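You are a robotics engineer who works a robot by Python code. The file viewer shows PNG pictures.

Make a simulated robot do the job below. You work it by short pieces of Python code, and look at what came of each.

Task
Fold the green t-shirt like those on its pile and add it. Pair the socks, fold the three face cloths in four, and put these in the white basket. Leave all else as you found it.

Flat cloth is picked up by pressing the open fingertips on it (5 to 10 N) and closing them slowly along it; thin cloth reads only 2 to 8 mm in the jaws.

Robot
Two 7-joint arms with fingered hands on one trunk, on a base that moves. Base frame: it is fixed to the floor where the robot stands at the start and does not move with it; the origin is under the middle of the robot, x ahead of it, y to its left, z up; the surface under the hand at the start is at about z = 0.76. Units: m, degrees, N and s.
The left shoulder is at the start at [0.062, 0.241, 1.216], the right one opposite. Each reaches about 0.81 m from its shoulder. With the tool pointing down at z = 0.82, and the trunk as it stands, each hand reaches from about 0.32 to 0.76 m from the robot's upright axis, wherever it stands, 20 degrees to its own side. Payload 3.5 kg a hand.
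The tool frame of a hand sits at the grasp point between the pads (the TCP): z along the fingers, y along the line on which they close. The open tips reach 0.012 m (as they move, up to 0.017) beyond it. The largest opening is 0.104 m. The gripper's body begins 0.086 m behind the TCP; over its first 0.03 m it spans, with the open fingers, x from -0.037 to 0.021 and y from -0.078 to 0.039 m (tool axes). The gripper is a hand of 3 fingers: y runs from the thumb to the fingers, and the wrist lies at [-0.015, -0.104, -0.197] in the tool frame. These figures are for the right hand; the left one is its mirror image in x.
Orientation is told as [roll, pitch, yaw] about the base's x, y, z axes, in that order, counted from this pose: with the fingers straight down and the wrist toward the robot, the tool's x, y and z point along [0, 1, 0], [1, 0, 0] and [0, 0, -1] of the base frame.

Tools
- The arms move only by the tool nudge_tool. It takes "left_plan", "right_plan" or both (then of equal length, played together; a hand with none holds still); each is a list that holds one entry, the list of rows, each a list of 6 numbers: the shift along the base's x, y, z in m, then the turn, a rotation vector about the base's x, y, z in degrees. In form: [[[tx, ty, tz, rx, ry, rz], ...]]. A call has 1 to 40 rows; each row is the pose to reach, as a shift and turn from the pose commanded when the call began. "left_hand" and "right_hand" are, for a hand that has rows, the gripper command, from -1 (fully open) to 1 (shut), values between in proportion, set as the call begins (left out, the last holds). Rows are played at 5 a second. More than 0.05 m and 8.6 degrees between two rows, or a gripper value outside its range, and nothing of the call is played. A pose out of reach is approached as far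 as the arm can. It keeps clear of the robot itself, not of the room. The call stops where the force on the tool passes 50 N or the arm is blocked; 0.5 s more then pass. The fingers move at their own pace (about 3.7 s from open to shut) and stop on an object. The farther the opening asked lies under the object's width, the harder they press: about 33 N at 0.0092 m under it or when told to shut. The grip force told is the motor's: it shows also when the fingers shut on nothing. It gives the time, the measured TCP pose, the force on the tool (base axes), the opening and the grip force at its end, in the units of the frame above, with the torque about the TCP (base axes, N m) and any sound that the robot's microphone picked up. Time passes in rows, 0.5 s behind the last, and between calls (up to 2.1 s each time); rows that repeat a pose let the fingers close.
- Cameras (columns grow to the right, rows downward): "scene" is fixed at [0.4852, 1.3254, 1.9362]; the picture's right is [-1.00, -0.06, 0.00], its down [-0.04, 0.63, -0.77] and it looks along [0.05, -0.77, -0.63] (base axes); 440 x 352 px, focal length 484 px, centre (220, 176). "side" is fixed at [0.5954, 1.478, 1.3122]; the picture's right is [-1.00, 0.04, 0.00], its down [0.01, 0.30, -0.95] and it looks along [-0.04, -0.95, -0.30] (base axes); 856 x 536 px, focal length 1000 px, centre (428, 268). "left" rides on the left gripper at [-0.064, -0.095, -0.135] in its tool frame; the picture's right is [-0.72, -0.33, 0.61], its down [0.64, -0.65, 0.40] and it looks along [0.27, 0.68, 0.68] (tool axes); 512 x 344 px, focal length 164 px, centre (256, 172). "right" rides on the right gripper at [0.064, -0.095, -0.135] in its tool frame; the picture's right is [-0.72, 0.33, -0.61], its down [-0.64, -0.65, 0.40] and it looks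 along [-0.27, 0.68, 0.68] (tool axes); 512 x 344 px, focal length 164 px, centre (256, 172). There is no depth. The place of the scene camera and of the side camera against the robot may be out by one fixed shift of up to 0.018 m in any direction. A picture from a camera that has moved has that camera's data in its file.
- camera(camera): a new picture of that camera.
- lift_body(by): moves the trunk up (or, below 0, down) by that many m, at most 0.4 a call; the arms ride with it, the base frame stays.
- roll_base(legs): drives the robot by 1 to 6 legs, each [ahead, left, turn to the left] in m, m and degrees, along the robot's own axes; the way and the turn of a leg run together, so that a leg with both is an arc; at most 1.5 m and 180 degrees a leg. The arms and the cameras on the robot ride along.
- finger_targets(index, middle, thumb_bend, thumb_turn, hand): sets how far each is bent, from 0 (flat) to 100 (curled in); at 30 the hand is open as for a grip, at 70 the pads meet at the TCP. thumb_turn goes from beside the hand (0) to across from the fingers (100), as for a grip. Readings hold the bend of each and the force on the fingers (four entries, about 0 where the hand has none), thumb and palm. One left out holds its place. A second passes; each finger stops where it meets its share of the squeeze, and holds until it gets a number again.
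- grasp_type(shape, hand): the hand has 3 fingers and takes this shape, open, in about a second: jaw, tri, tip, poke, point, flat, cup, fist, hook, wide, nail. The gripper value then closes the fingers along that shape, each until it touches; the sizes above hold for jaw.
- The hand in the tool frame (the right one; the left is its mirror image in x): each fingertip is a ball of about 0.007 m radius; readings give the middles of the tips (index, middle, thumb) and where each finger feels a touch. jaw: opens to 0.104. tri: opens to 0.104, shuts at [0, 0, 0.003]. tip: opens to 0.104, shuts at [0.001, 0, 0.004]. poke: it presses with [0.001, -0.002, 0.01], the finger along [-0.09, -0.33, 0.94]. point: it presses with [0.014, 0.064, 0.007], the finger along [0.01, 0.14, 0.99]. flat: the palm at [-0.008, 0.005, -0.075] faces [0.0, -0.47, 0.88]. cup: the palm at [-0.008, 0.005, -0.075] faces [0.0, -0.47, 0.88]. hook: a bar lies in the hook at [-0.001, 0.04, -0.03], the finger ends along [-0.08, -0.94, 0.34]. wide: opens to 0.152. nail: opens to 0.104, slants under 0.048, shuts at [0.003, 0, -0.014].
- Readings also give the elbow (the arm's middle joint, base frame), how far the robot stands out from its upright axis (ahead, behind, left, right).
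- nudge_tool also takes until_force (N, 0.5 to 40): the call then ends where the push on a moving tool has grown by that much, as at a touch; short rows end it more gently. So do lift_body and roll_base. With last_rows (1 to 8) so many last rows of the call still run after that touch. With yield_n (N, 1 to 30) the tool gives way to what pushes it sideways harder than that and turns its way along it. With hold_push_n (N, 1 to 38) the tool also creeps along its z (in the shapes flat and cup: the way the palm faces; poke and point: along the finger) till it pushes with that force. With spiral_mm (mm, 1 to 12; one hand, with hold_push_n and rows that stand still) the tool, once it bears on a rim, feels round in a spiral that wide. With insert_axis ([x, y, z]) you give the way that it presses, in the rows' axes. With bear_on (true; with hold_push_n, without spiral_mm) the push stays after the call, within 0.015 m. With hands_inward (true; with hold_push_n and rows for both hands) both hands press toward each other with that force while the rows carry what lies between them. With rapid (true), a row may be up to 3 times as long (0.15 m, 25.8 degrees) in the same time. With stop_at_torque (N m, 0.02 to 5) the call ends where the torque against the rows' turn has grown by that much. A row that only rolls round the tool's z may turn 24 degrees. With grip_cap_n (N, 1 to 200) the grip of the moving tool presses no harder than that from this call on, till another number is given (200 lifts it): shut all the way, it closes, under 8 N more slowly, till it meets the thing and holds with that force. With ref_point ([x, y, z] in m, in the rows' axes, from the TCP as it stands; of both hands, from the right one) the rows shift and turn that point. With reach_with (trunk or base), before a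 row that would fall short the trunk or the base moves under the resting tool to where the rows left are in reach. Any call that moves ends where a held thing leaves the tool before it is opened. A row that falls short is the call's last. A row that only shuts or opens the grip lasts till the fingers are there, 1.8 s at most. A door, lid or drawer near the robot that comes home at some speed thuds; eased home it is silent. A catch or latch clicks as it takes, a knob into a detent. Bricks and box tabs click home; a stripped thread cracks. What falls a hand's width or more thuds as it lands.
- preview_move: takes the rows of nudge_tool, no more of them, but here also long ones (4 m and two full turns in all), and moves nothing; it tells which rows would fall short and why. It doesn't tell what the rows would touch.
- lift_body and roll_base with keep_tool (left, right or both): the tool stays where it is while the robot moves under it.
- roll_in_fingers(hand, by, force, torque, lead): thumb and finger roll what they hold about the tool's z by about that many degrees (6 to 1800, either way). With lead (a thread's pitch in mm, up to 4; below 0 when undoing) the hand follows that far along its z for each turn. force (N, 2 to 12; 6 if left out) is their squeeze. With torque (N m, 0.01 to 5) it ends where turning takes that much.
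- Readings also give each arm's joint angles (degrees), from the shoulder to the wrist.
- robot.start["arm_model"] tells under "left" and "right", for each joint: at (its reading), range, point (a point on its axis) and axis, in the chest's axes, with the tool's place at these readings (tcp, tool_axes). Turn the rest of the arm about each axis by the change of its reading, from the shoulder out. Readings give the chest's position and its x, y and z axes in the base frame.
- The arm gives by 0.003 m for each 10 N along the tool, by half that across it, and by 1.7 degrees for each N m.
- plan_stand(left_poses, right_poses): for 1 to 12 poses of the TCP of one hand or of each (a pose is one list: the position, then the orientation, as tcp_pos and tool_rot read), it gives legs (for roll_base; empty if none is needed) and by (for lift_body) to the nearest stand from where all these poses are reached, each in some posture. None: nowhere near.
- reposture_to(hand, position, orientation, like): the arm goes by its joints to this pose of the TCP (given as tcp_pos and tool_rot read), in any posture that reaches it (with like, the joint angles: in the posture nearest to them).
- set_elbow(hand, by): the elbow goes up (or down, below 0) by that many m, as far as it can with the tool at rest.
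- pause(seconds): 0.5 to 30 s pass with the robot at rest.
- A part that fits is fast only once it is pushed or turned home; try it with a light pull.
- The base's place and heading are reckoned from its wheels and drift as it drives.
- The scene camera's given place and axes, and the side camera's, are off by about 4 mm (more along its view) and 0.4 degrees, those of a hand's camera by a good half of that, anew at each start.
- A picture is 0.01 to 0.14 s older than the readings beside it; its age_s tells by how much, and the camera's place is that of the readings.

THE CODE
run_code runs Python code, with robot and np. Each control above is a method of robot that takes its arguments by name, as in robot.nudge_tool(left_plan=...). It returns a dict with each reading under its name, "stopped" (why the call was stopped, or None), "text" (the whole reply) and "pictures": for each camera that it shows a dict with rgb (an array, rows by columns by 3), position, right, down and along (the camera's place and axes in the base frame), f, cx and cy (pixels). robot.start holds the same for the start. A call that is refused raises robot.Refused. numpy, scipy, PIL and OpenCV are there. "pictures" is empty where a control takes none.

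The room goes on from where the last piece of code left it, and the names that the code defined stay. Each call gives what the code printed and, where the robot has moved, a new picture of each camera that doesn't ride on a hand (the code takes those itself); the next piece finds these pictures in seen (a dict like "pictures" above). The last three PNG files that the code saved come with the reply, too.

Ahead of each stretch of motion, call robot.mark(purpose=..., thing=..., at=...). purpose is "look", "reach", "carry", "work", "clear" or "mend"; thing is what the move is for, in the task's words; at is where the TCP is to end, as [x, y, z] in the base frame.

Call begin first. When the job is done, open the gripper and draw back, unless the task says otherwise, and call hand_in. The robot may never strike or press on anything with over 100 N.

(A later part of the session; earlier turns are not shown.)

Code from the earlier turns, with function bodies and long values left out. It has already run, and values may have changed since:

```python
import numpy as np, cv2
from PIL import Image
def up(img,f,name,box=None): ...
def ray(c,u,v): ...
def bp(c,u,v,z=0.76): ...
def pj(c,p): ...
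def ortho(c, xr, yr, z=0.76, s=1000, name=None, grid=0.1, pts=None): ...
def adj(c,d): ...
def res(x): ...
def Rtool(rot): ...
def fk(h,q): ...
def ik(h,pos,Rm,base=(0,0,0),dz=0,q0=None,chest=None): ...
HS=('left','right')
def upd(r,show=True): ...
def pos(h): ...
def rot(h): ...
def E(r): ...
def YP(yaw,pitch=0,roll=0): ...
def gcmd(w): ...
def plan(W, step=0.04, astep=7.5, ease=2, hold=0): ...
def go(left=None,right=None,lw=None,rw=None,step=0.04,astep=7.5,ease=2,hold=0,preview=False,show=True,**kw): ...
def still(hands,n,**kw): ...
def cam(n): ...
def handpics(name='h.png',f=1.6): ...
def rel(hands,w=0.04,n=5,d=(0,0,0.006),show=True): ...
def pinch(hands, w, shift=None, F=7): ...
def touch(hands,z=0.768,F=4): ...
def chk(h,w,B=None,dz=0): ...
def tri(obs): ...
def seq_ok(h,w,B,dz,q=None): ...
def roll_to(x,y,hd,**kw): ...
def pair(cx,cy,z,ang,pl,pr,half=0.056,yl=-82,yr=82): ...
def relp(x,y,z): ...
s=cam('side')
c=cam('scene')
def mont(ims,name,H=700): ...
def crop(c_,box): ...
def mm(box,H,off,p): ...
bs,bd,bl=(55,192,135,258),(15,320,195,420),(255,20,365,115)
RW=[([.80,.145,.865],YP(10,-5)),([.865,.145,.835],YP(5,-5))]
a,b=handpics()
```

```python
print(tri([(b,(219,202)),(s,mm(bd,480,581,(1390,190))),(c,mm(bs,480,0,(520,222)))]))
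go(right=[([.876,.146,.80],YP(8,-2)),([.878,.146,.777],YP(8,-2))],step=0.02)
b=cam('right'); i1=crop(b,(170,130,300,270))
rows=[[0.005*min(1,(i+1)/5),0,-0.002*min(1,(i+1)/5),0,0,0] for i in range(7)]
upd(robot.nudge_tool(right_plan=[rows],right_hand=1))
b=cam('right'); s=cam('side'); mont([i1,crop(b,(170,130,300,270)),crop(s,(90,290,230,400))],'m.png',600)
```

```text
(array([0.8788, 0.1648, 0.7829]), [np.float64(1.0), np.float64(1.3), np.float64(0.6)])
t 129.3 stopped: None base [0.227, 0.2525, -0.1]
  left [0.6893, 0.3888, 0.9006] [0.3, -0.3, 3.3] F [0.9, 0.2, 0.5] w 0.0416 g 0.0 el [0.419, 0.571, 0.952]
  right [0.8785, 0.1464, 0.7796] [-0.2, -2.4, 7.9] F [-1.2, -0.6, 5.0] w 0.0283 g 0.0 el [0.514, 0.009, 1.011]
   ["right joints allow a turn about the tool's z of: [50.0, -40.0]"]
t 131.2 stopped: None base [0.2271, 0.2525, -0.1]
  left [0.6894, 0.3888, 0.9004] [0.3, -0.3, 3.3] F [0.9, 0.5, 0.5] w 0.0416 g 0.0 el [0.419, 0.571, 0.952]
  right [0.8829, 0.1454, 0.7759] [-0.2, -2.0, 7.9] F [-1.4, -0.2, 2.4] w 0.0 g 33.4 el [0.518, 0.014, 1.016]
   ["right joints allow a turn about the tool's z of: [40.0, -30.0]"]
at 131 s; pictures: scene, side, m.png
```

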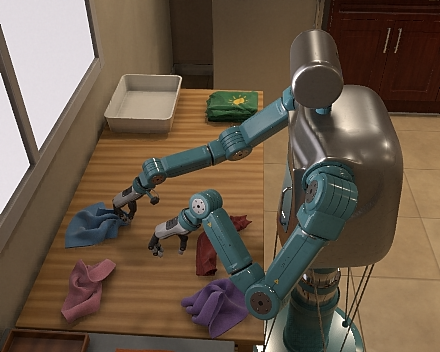

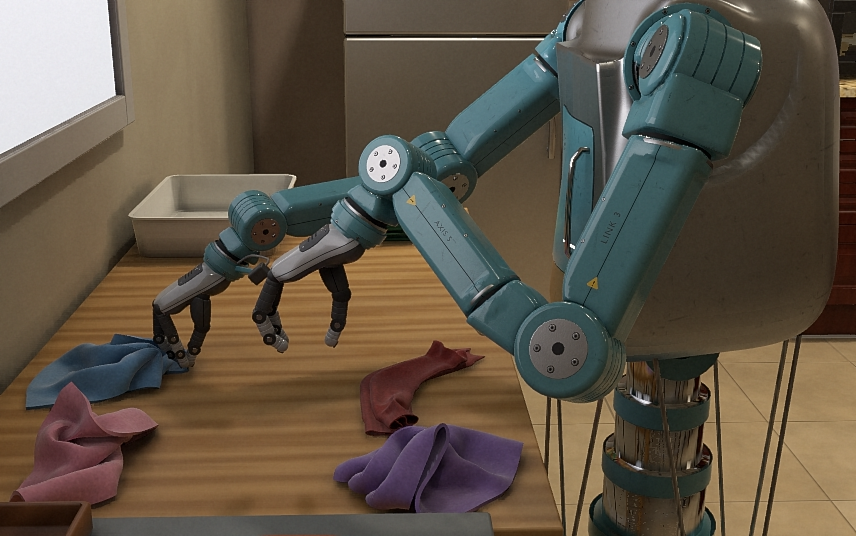

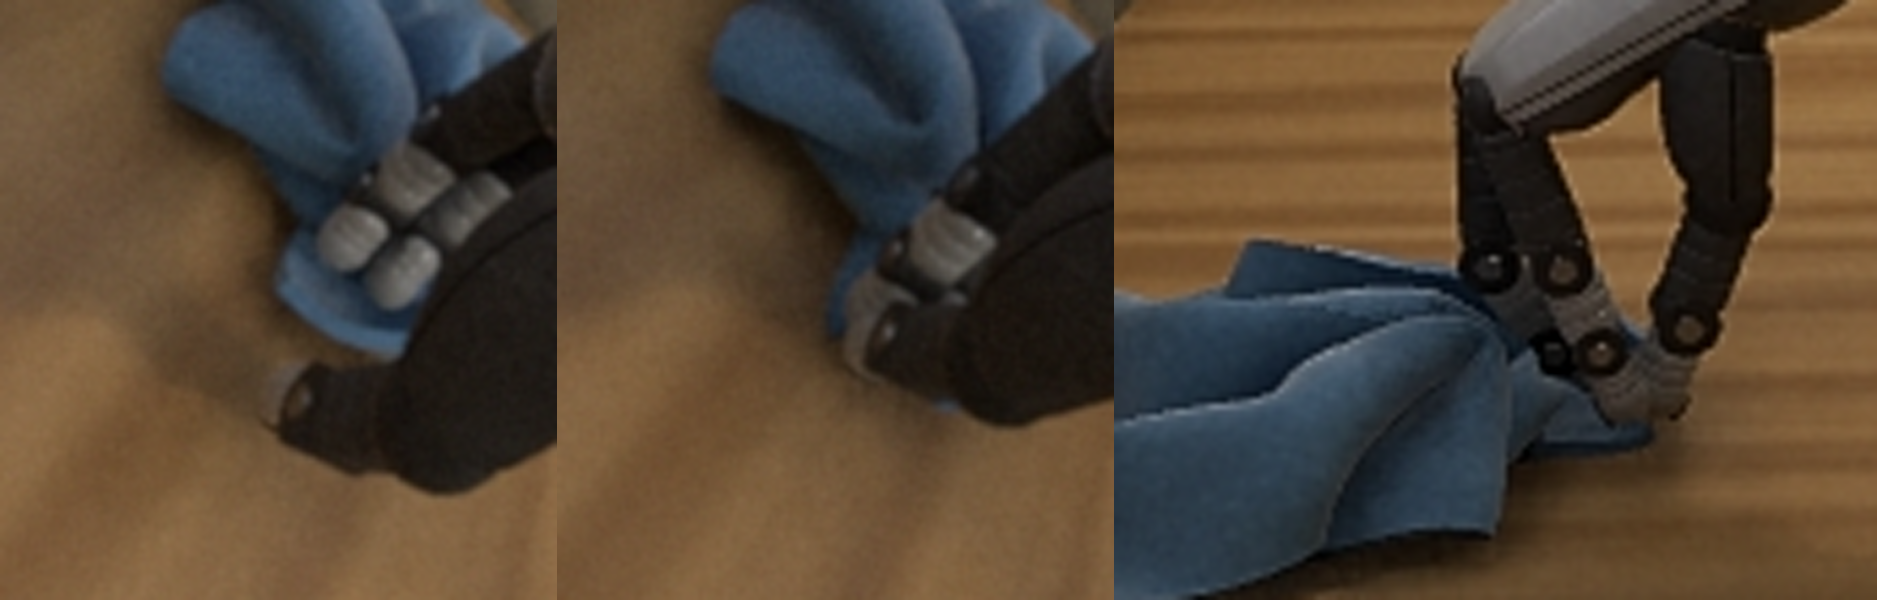

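```python
robot.mark(purpose='work',thing='blue face cloth',at=[0.70,0.0,0.85])
go(right=[([.86,.135,.83],YP(8,-5)),([.83,.11,.86],YP(5,-8))],step=0.02)
b=cam('right'); s=cam('side'); mont([crop(b,(120,90,330,290)),crop(s,(20,240,290,420))],'m.png',650)
```

```text
t 133.3 stopped: None base [0.2271, 0.2525, -0.1]
  left [0.6895, 0.3888, 0.9004] [0.3, -0.3, 3.4] F [0.7, 0.1, 0.5] w 0.0416 g 0.0 el [0.419, 0.571, 0.952]
  right [0.8299, 0.11, 0.8591] [0.0, -8.1, 5.1] F [-0.2, 0.2, 0.5] w 0.0 g 32.9 el [0.467, -0.059, 0.98]
   ["right joints allow a turn about the tool's z of: [110.0, -100.0]"]
at 133 s; pictures: scene, side, m.png
```

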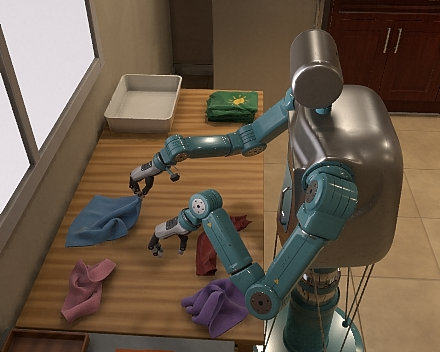

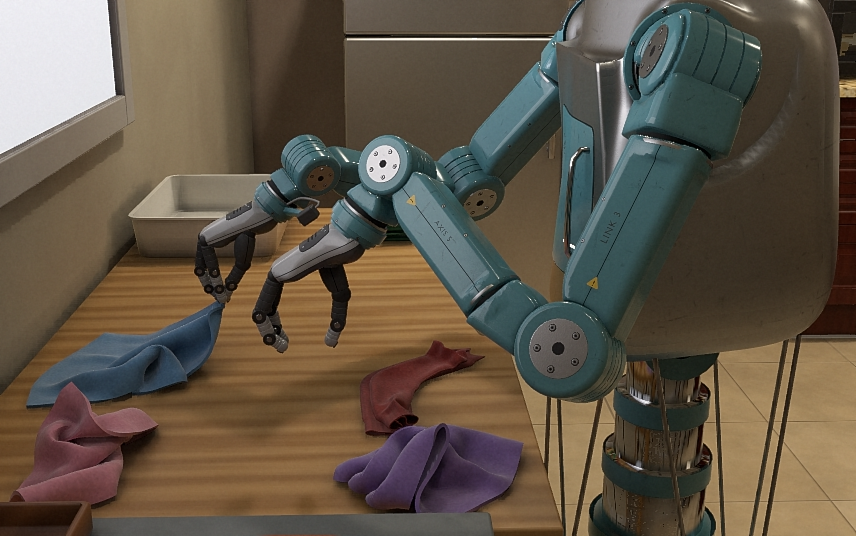

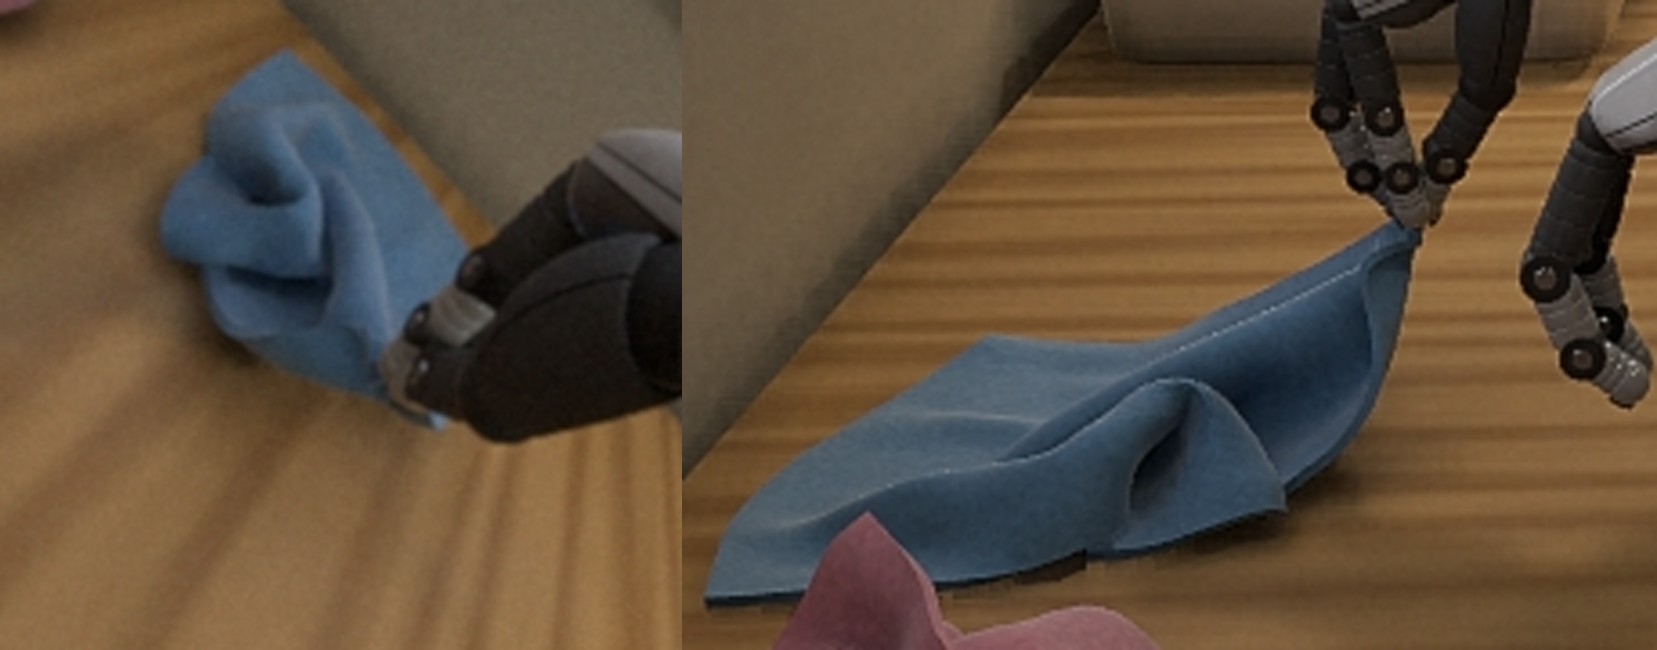

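```python
go(right=[([.83,.09,.96],YP(5,-12)),([.84,.07,1.08],YP(0,-20))],step=0.025,hold=1)
a,b=cam('left'),cam('right'); s=cam('side'); c=cam('scene'); mont([crop(c,(80,100,200,250)),crop(s,(90,100,330,400)),crop(a,(240,0,512,200))],'m.png',650)
```

```text
t 136.2 stopped: None base [0.2271, 0.2525, -0.1]
  left [0.6896, 0.3888, 0.9003] [0.3, -0.3, 3.3] F [1.0, 0.3, 0.6] w 0.0416 g 0.0 el [0.419, 0.571, 0.952]
  right [0.8394, 0.0703, 1.0806] [0.1, -19.8, 0.2] F [-2.0, -0.8, 0.9] w 0.0 g 2.9 el [0.52, -0.082, 1.042]
   ["right joints allow a turn about the tool's z of: [90.0, -150.0]"]
at 136 s; pictures: scene, side, m.png
```

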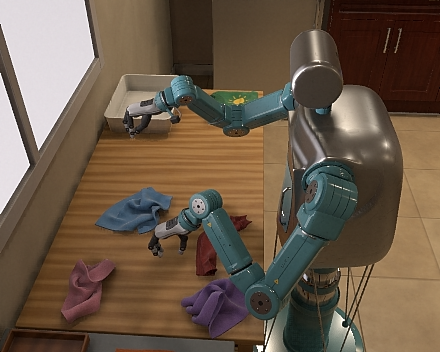

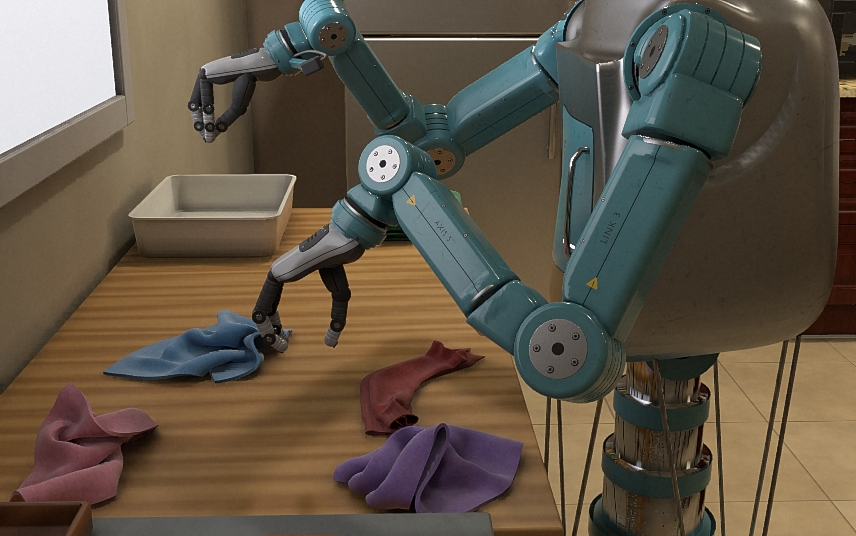

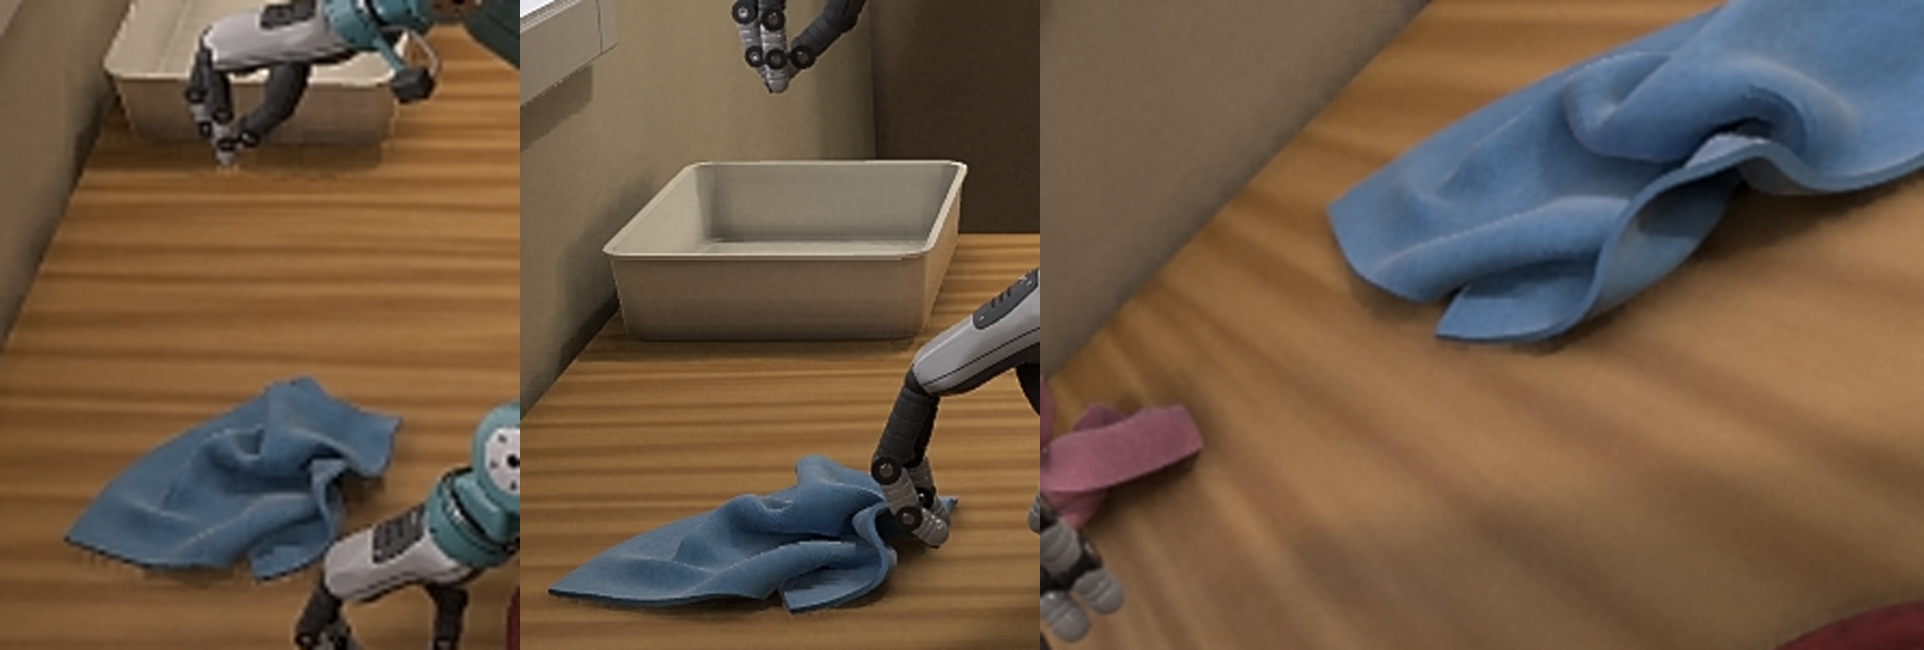

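```python
ortho(c,(0.68,1.05),(-0.12,0.30),z=0.768,s=2000,name='o1.png',grid=0.05)
ortho(b,(0.68,1.05),(-0.12,0.30),z=0.768,s=2000,name='o2.png',grid=0.05)
ortho(a,(0.68,1.05),(-0.12,0.30),z=0.768,s=2000,name='o3.png',grid=0.05)
```

```text
at 136 s; pictures: o1.png, o2.png, o3.png
```

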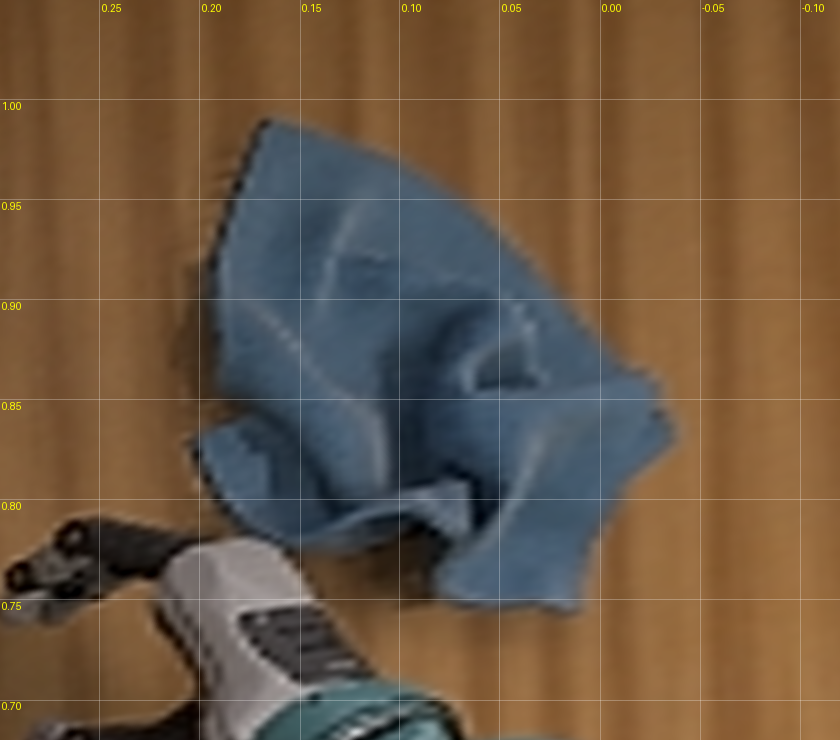

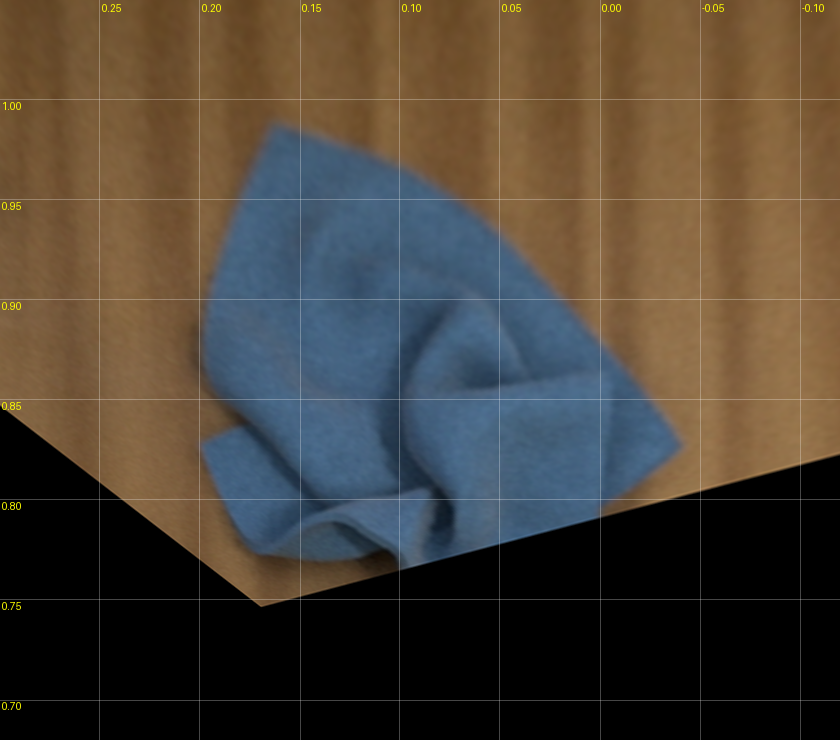

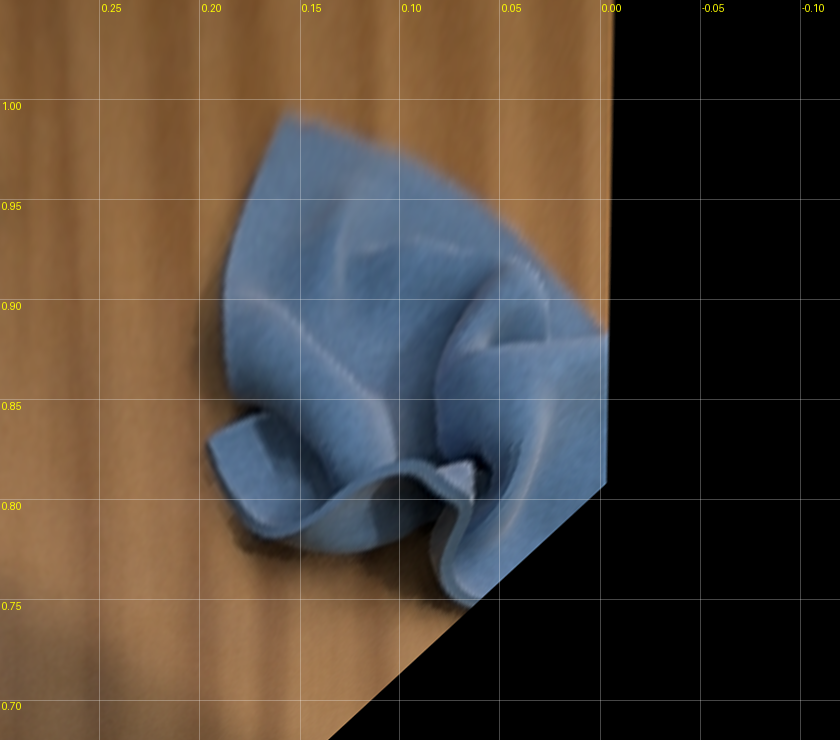

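```python
robot.mark(purpose='mend',thing='blue face cloth',at=[0.757,0.031,0.776])
roll_to(0.226,0.06,0)
LW=[([.78,.195,.85],YP(-40)),([.811,.186,.805],YP(-62))]
RW=[([.76,0.0,.89],YP(5,-5)),([.756,.031,.805],YP(8))]
go(left=LW,right=RW,preview=True)
go(left=LW,right=RW,lw=0.032,rw=0.032)
a,b=handpics()
ortho(b,(0.68,0.90),(-0.08,0.24),z=0.768,s=2500,name='o2.png',grid=0.05,pts=[pos('right'),pos('left')])
ortho(a,(0.68,0.90),(-0.08,0.24),z=0.768,s=2500,name='o3.png',grid=0.05,pts=[pos('right'),pos('left')])
```

```text
t 138.3 stopped: None base [0.227, 0.0638, -0.1]
  left [0.6886, 0.2035, 0.9003] [0.3, -0.3, 3.5] F [0.3, -0.1, -0.4] w 0.0416 g 0.0 el [0.418, 0.384, 0.952]
  right [0.8393, -0.1144, 1.0802] [0.0, -19.8, 0.3] F [-1.8, -1.6, 1.9] w 0.0 g 3.0 el [0.52, -0.268, 1.042]
11 rows every row is in reach
left fingertips at the last pose, as now bent (base frame): [[0.818, 0.159, 0.801], [0.834, 0.166, 0.801], [0.798, 0.21, 0.802]]
right fingertips at the last pose, as now bent (base frame): [[0.757, 0.04, 0.801], [0.762, 0.018, 0.801], [0.755, 0.028, 0.806]]
t 140.9 stopped: None base [0.227, 0.0635, -0.1]
  left [0.811, 0.1852, 0.8051] [-0.1, -0.1, -62.2] F [0.2, -0.4, 0.6] w 0.0311 g 0.0 el [0.511, 0.374, 1.019]
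  right [0.7562, 0.0298, 0.8044] [0.1, -0.2, 7.8] F [-0.4, -0.4, -0.2] w 0.0329 g 0.2 el [0.462, -0.2, 0.967]
   ["left joints allow a turn about the tool's z of: [30.0, -140.0]", "right joints allow a turn about the tool's z of: [70.0, -110.0]"]
at 141 s; pictures: scene, side, h.png, o2.png, o3.png
```

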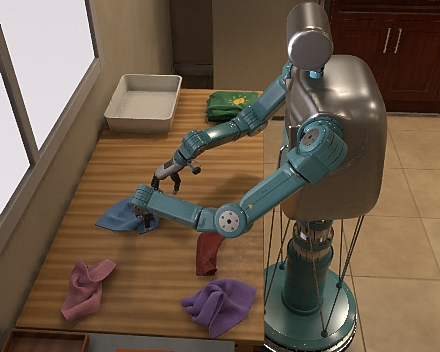

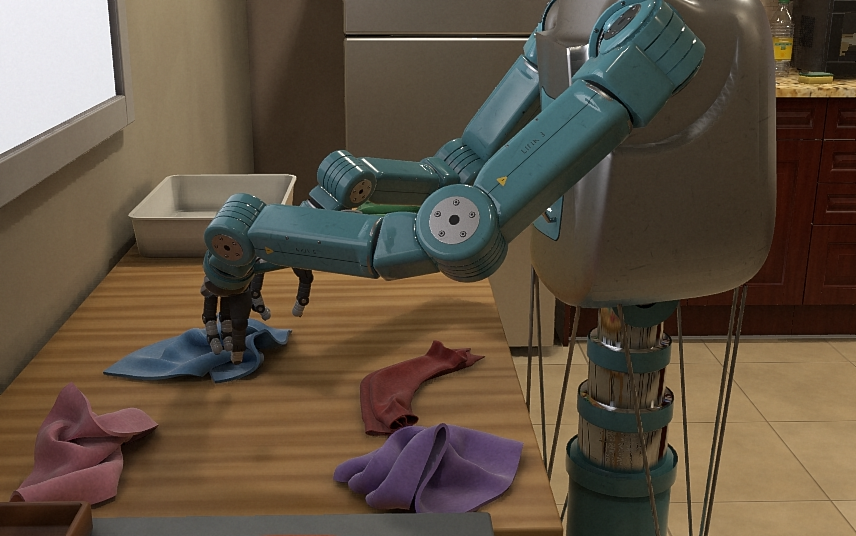

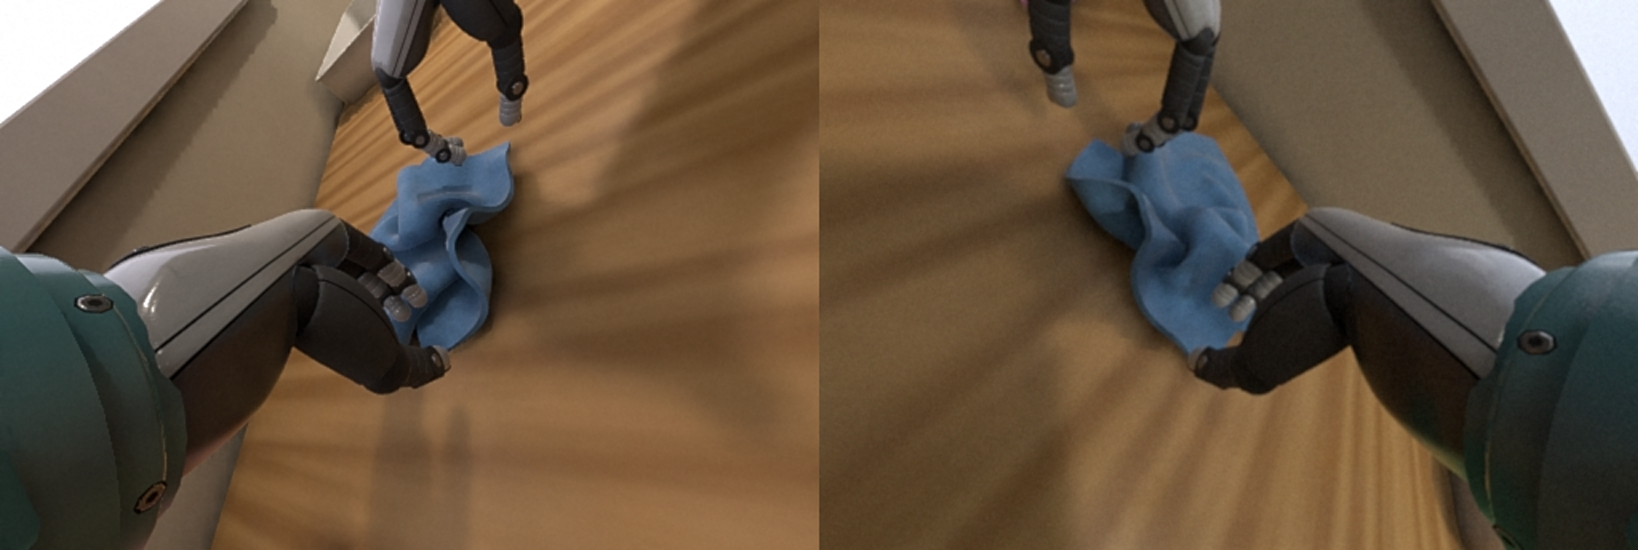

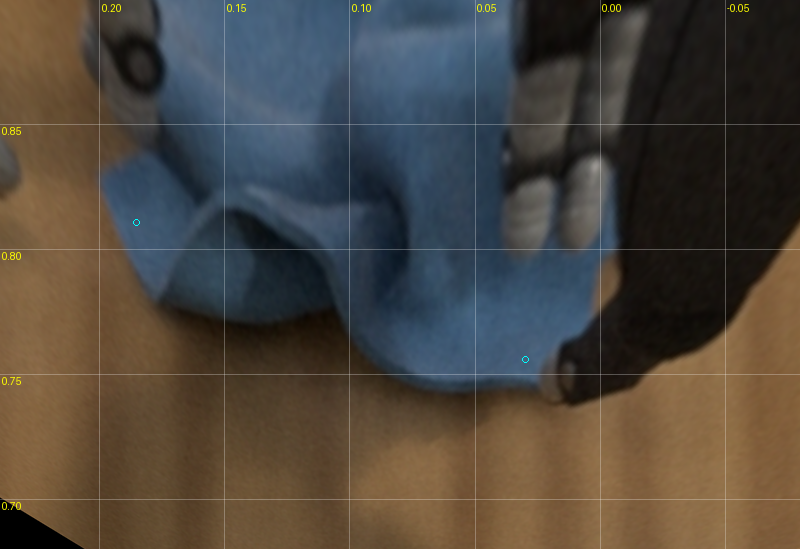

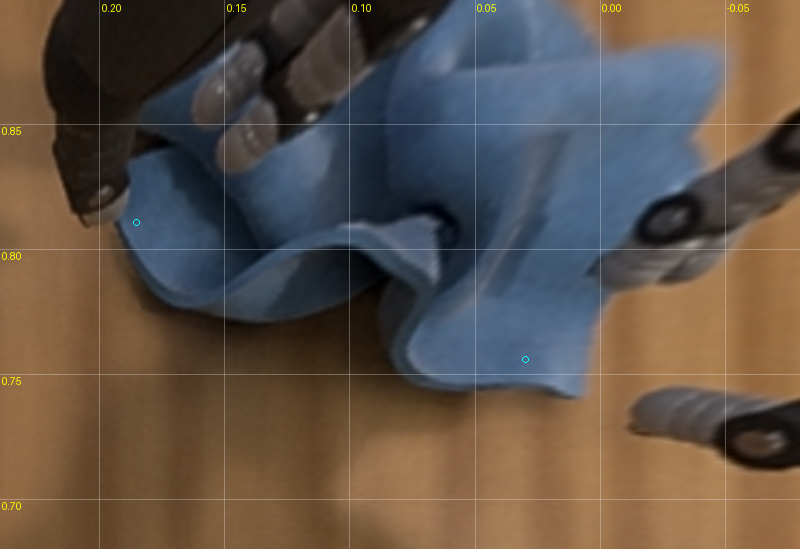

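```python
go(left=[([.806,.182,.786],None),([.806,.182,.768],None)],right=[([.760,.032,.786],None),([.760,.032,.768],None)],step=0.007,ease=0,until_force=4)
pinch(HS,0.032,F=8)
a,b=cam('left'),cam('right'); mont([crop(a,(200,60,370,260)),crop(b,(130,60,300,260))],'m0.png',600)
robot.mark(purpose='work',thing='blue face cloth',at=[0.75,0.0,0.86])
go(left=[([.79,.19,.83],YP(-50)),([.765,.195,.87],YP(-30))],right=[([.755,.022,.83],YP(8)),([.75,.0,.87],YP(8))],step=0.015)
a,b=handpics(); s=cam('side'); up(s['rgb'],4,'s.png',(80,230,350,420))
```

```text
t 143.2 stopped: stopped in row 6 (left hand): the force on the tool changed by as much as was asked; the commanded pose now lies on the row's line, as far along as the tool got base [0.227, 0.0635, -0.1]
  left [0.8063, 0.1819, 0.7745] [0.0, -0.2, -62.1] F [-0.1, 0.4, 1.9] w 0.0325 g 0.0 el [0.507, 0.364, 1.012]
  right [0.76, 0.0329, 0.7744] [0.1, -0.4, 7.8] F [-0.2, -0.4, 1.1] w 0.0333 g 0.1 el [0.458, -0.193, 0.964]
   ["left joints allow a turn about the tool's z of: [20.0, -140.0]", "right joints allow a turn about the tool's z of: [60.0, -100.0]", "stopped in row 6 (left hand): the force on the tool changed by as much as was asked; the commanded pose now lies on the row's line, as far along as the tool got"]
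t 145.8 stopped: None base [0.227, 0.0635, -0.1]
  left [0.8062, 0.182, 0.7733] [0.0, -0.2, -62.1] F [0.1, 0.0, 7.0] w 0.0 g 32.7 el [0.507, 0.364, 1.012]
  right [0.7609, 0.0335, 0.7735] [0.3, -0.6, 7.8] F [0.7, -0.9, 8.0] w 0.0 g 33.2 el [0.458, -0.192, 0.964]
   ["left joints allow a turn about the tool's z of: [20.0, -130.0]", "right joints allow a turn about the tool's z of: [60.0, -90.0]"]
t 148.2 stopped: None base [0.227, 0.0635, -0.1]
  left [0.7647, 0.1939, 0.8672] [-0.1, -0.2, -29.7] F [0.6, -5.0, -0.5] w 0.0 g 33.1 el [0.458, 0.409, 0.985]
  right [0.7487, 0.0015, 0.8663] [0.2, 0.4, 8.1] F [-0.2, 5.4, -0.6] w 0.0 g 32.9 el [0.468, -0.2229, 0.975]
   ["left joints allow a turn about the tool's z of: [100.0, -130.0]", "right joints allow a turn about the tool's z of: [70.0, -130.0]"]
at 148 s; pictures: scene, side, m0.png, h.png, s.png
```

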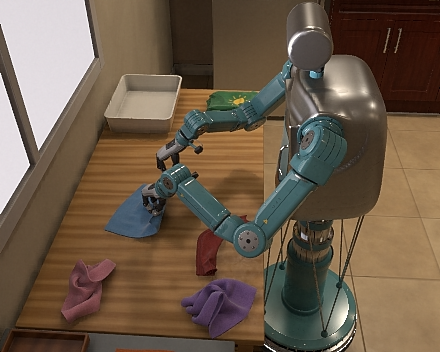

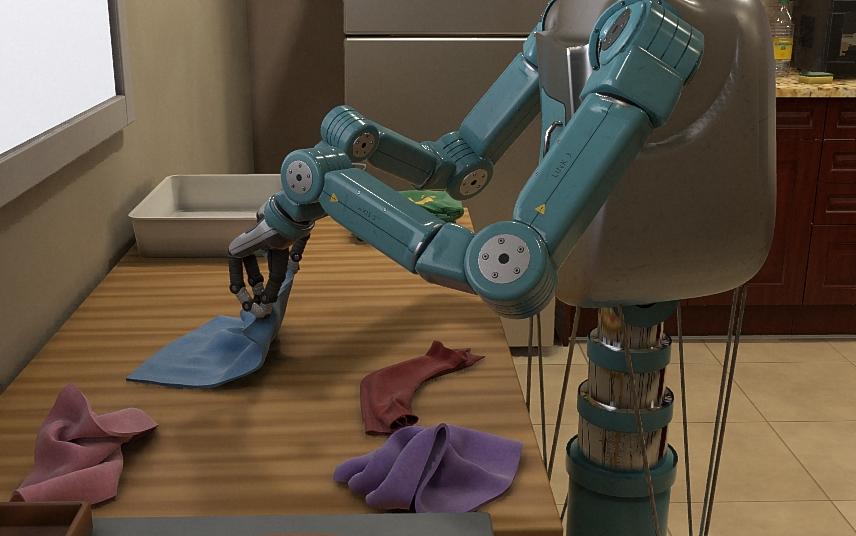

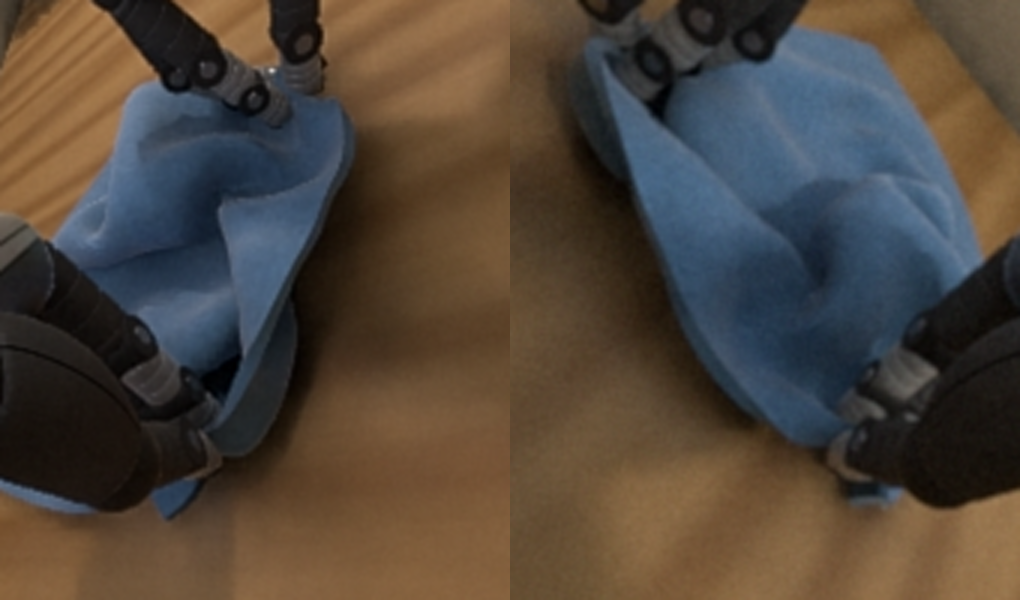

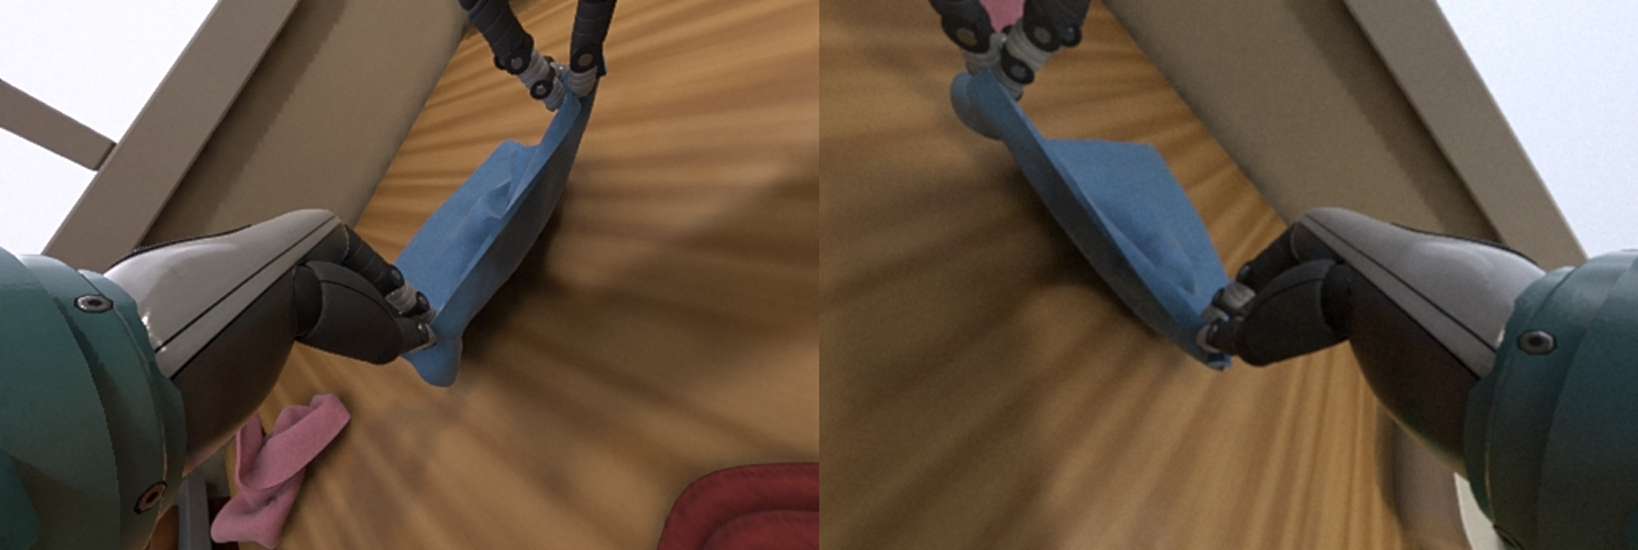

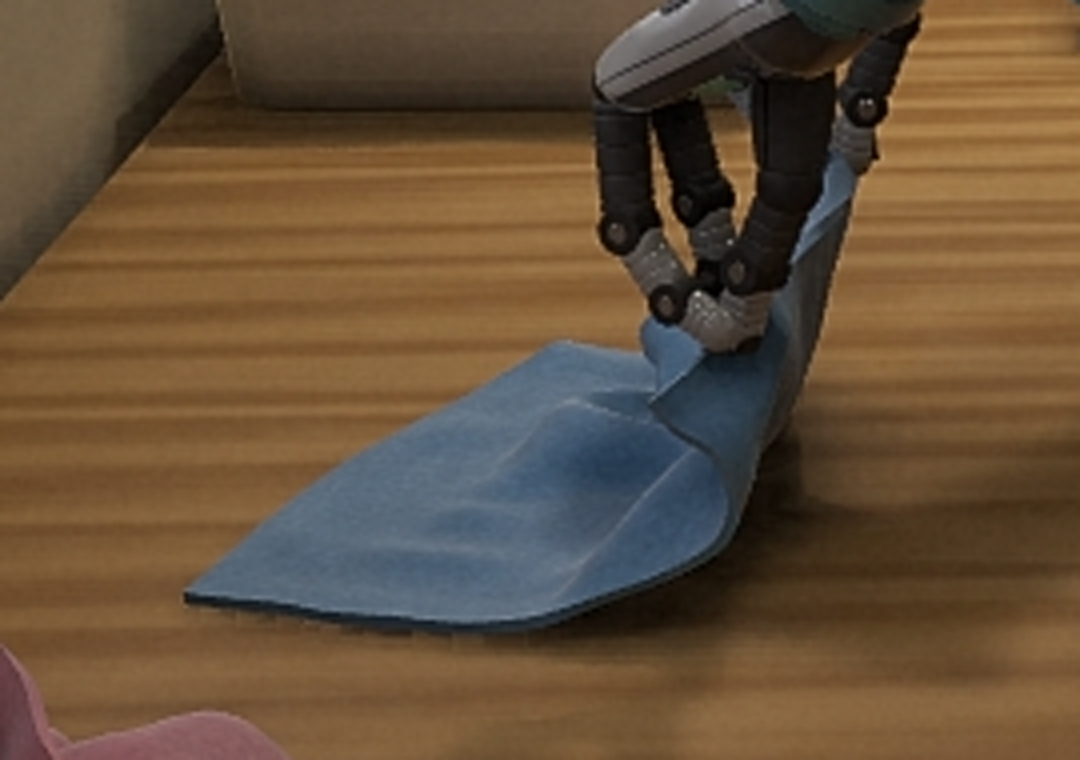

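```python
robot.mark(purpose='carry',thing='blue face cloth',at=[0.62,-0.353,1.035])
go(left=[([.76,.187,.90],YP(-25,-3)),([.745,.165,1.04],YP(-12,-12))],right=[([.75,.001,.90],YP(6,-3)),([.745,-.021,1.04],YP(3,-12))],step=0.02)
s=cam('side'); c=cam('scene'); i1=[crop(c,(110,110,230,250)),crop(s,(160,120,380,400))]
mont(i1,'m.png',650)
a,b=handpics()
```

```text
t 150.9 stopped: None base [0.227, 0.0635, -0.1]
  left [0.7452, 0.1661, 1.0389] [0.2, -11.2, -12.5] F [0.5, 0.2, -0.7] w 0.0 g 33.5 el [0.503, 0.372, 1.01]
  right [0.7453, -0.0233, 1.0393] [-0.5, -11.6, 3.2] F [-1.2, 0.0, 0.3] w 0.0 g 33.3 el [0.513, -0.223, 1.016]
   ["left joints allow a turn about the tool's z of: [220.0, -20.0]", "right joints allow a turn about the tool's z of: [10.0, -230.0]"]
at 151 s; pictures: scene, side, m.png, h.png
```

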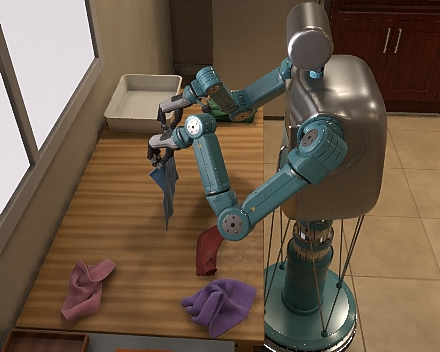

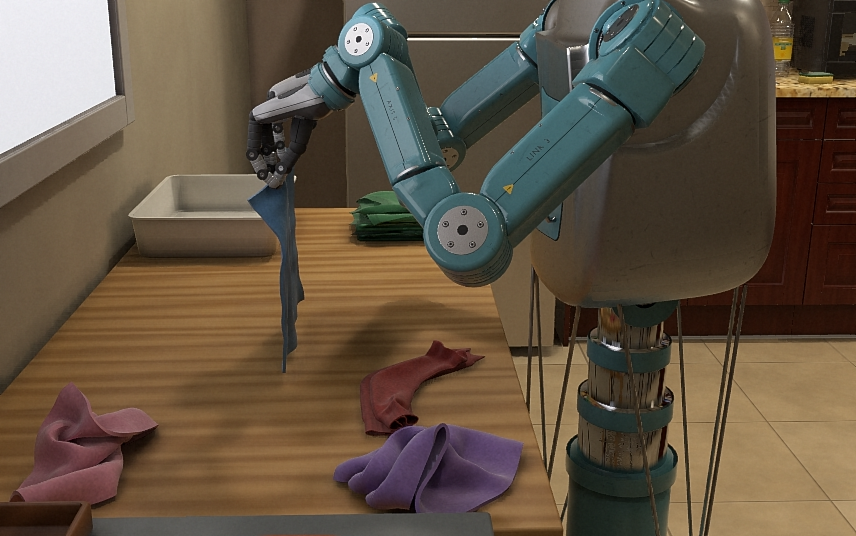

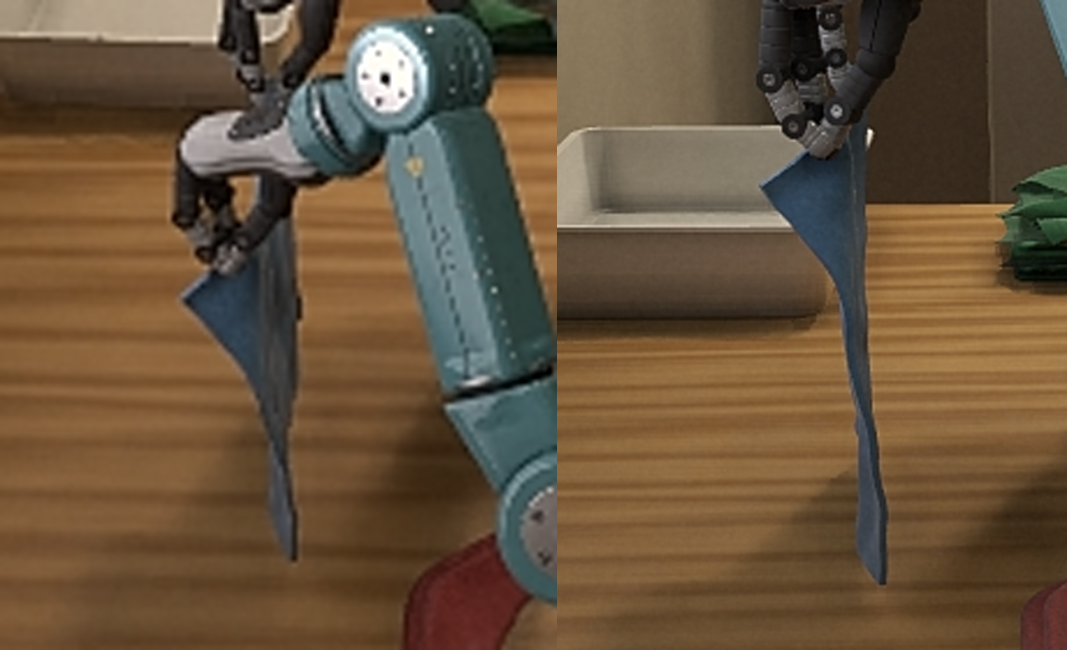

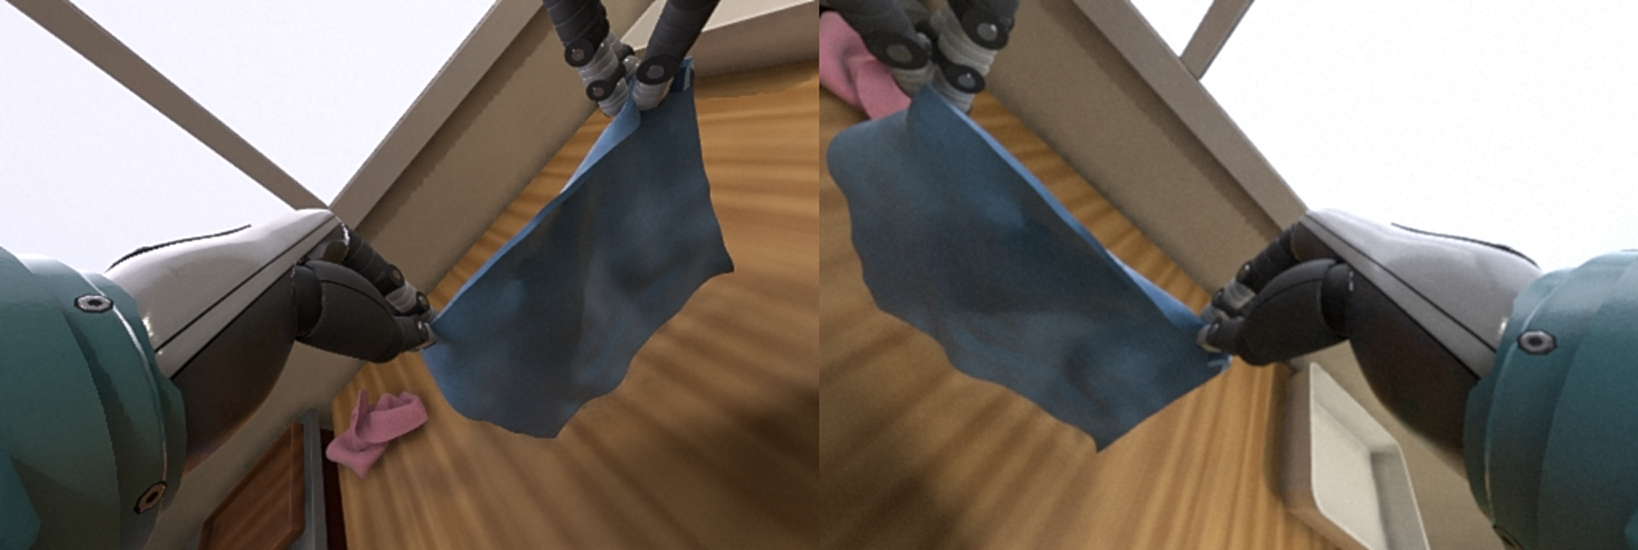

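```python
bc,bs2=(110,110,230,250),(160,120,380,400)
print(tri([(c,mm(bc,650,0,(295,561))),(s,mm(bs2,650,557,(884,584))),(a,(557/1.6,437/1.6))]))
print(tri([(c,mm(bc,650,0,(181,299))),(s,mm(bs2,650,557,(760,186)))]))
print(tri([(a,(734/1.6,270/1.6)),(b,((1098-819.2)/1.6,451/1.6))]))
roll_to(0.15,-0.265,0)
s=cam('side'); up(s['rgb'],3,'s.png',(230,100,480,330))
```

```text
(array([0.7222, 0.1869, 0.7751]), [np.float64(1.9), np.float64(5.1), np.float64(9.6)])
(array([0.7749, 0.1923, 1.0178]), [np.float64(0.1), np.float64(0.3)])
(array([ 0.7224, -0.0586,  0.8085]), [np.float64(0.3), np.float64(0.3)])
t 155.6 stopped: None base [0.1485, -0.2708, 0.7]
  left [0.6687, -0.1665, 1.0388] [0.5, -11.5, -11.8] F [0.2, -0.2, 0.8] w 0.0 g 33.0 el [0.424, 0.039, 1.01]
  right [0.6702, -0.356, 1.0387] [-0.3, -11.6, 3.7] F [-1.0, -0.6, 1.0] w 0.0 g 32.9 el [0.439, -0.556, 1.016]
at 156 s; pictures: scene, side, s.png
```

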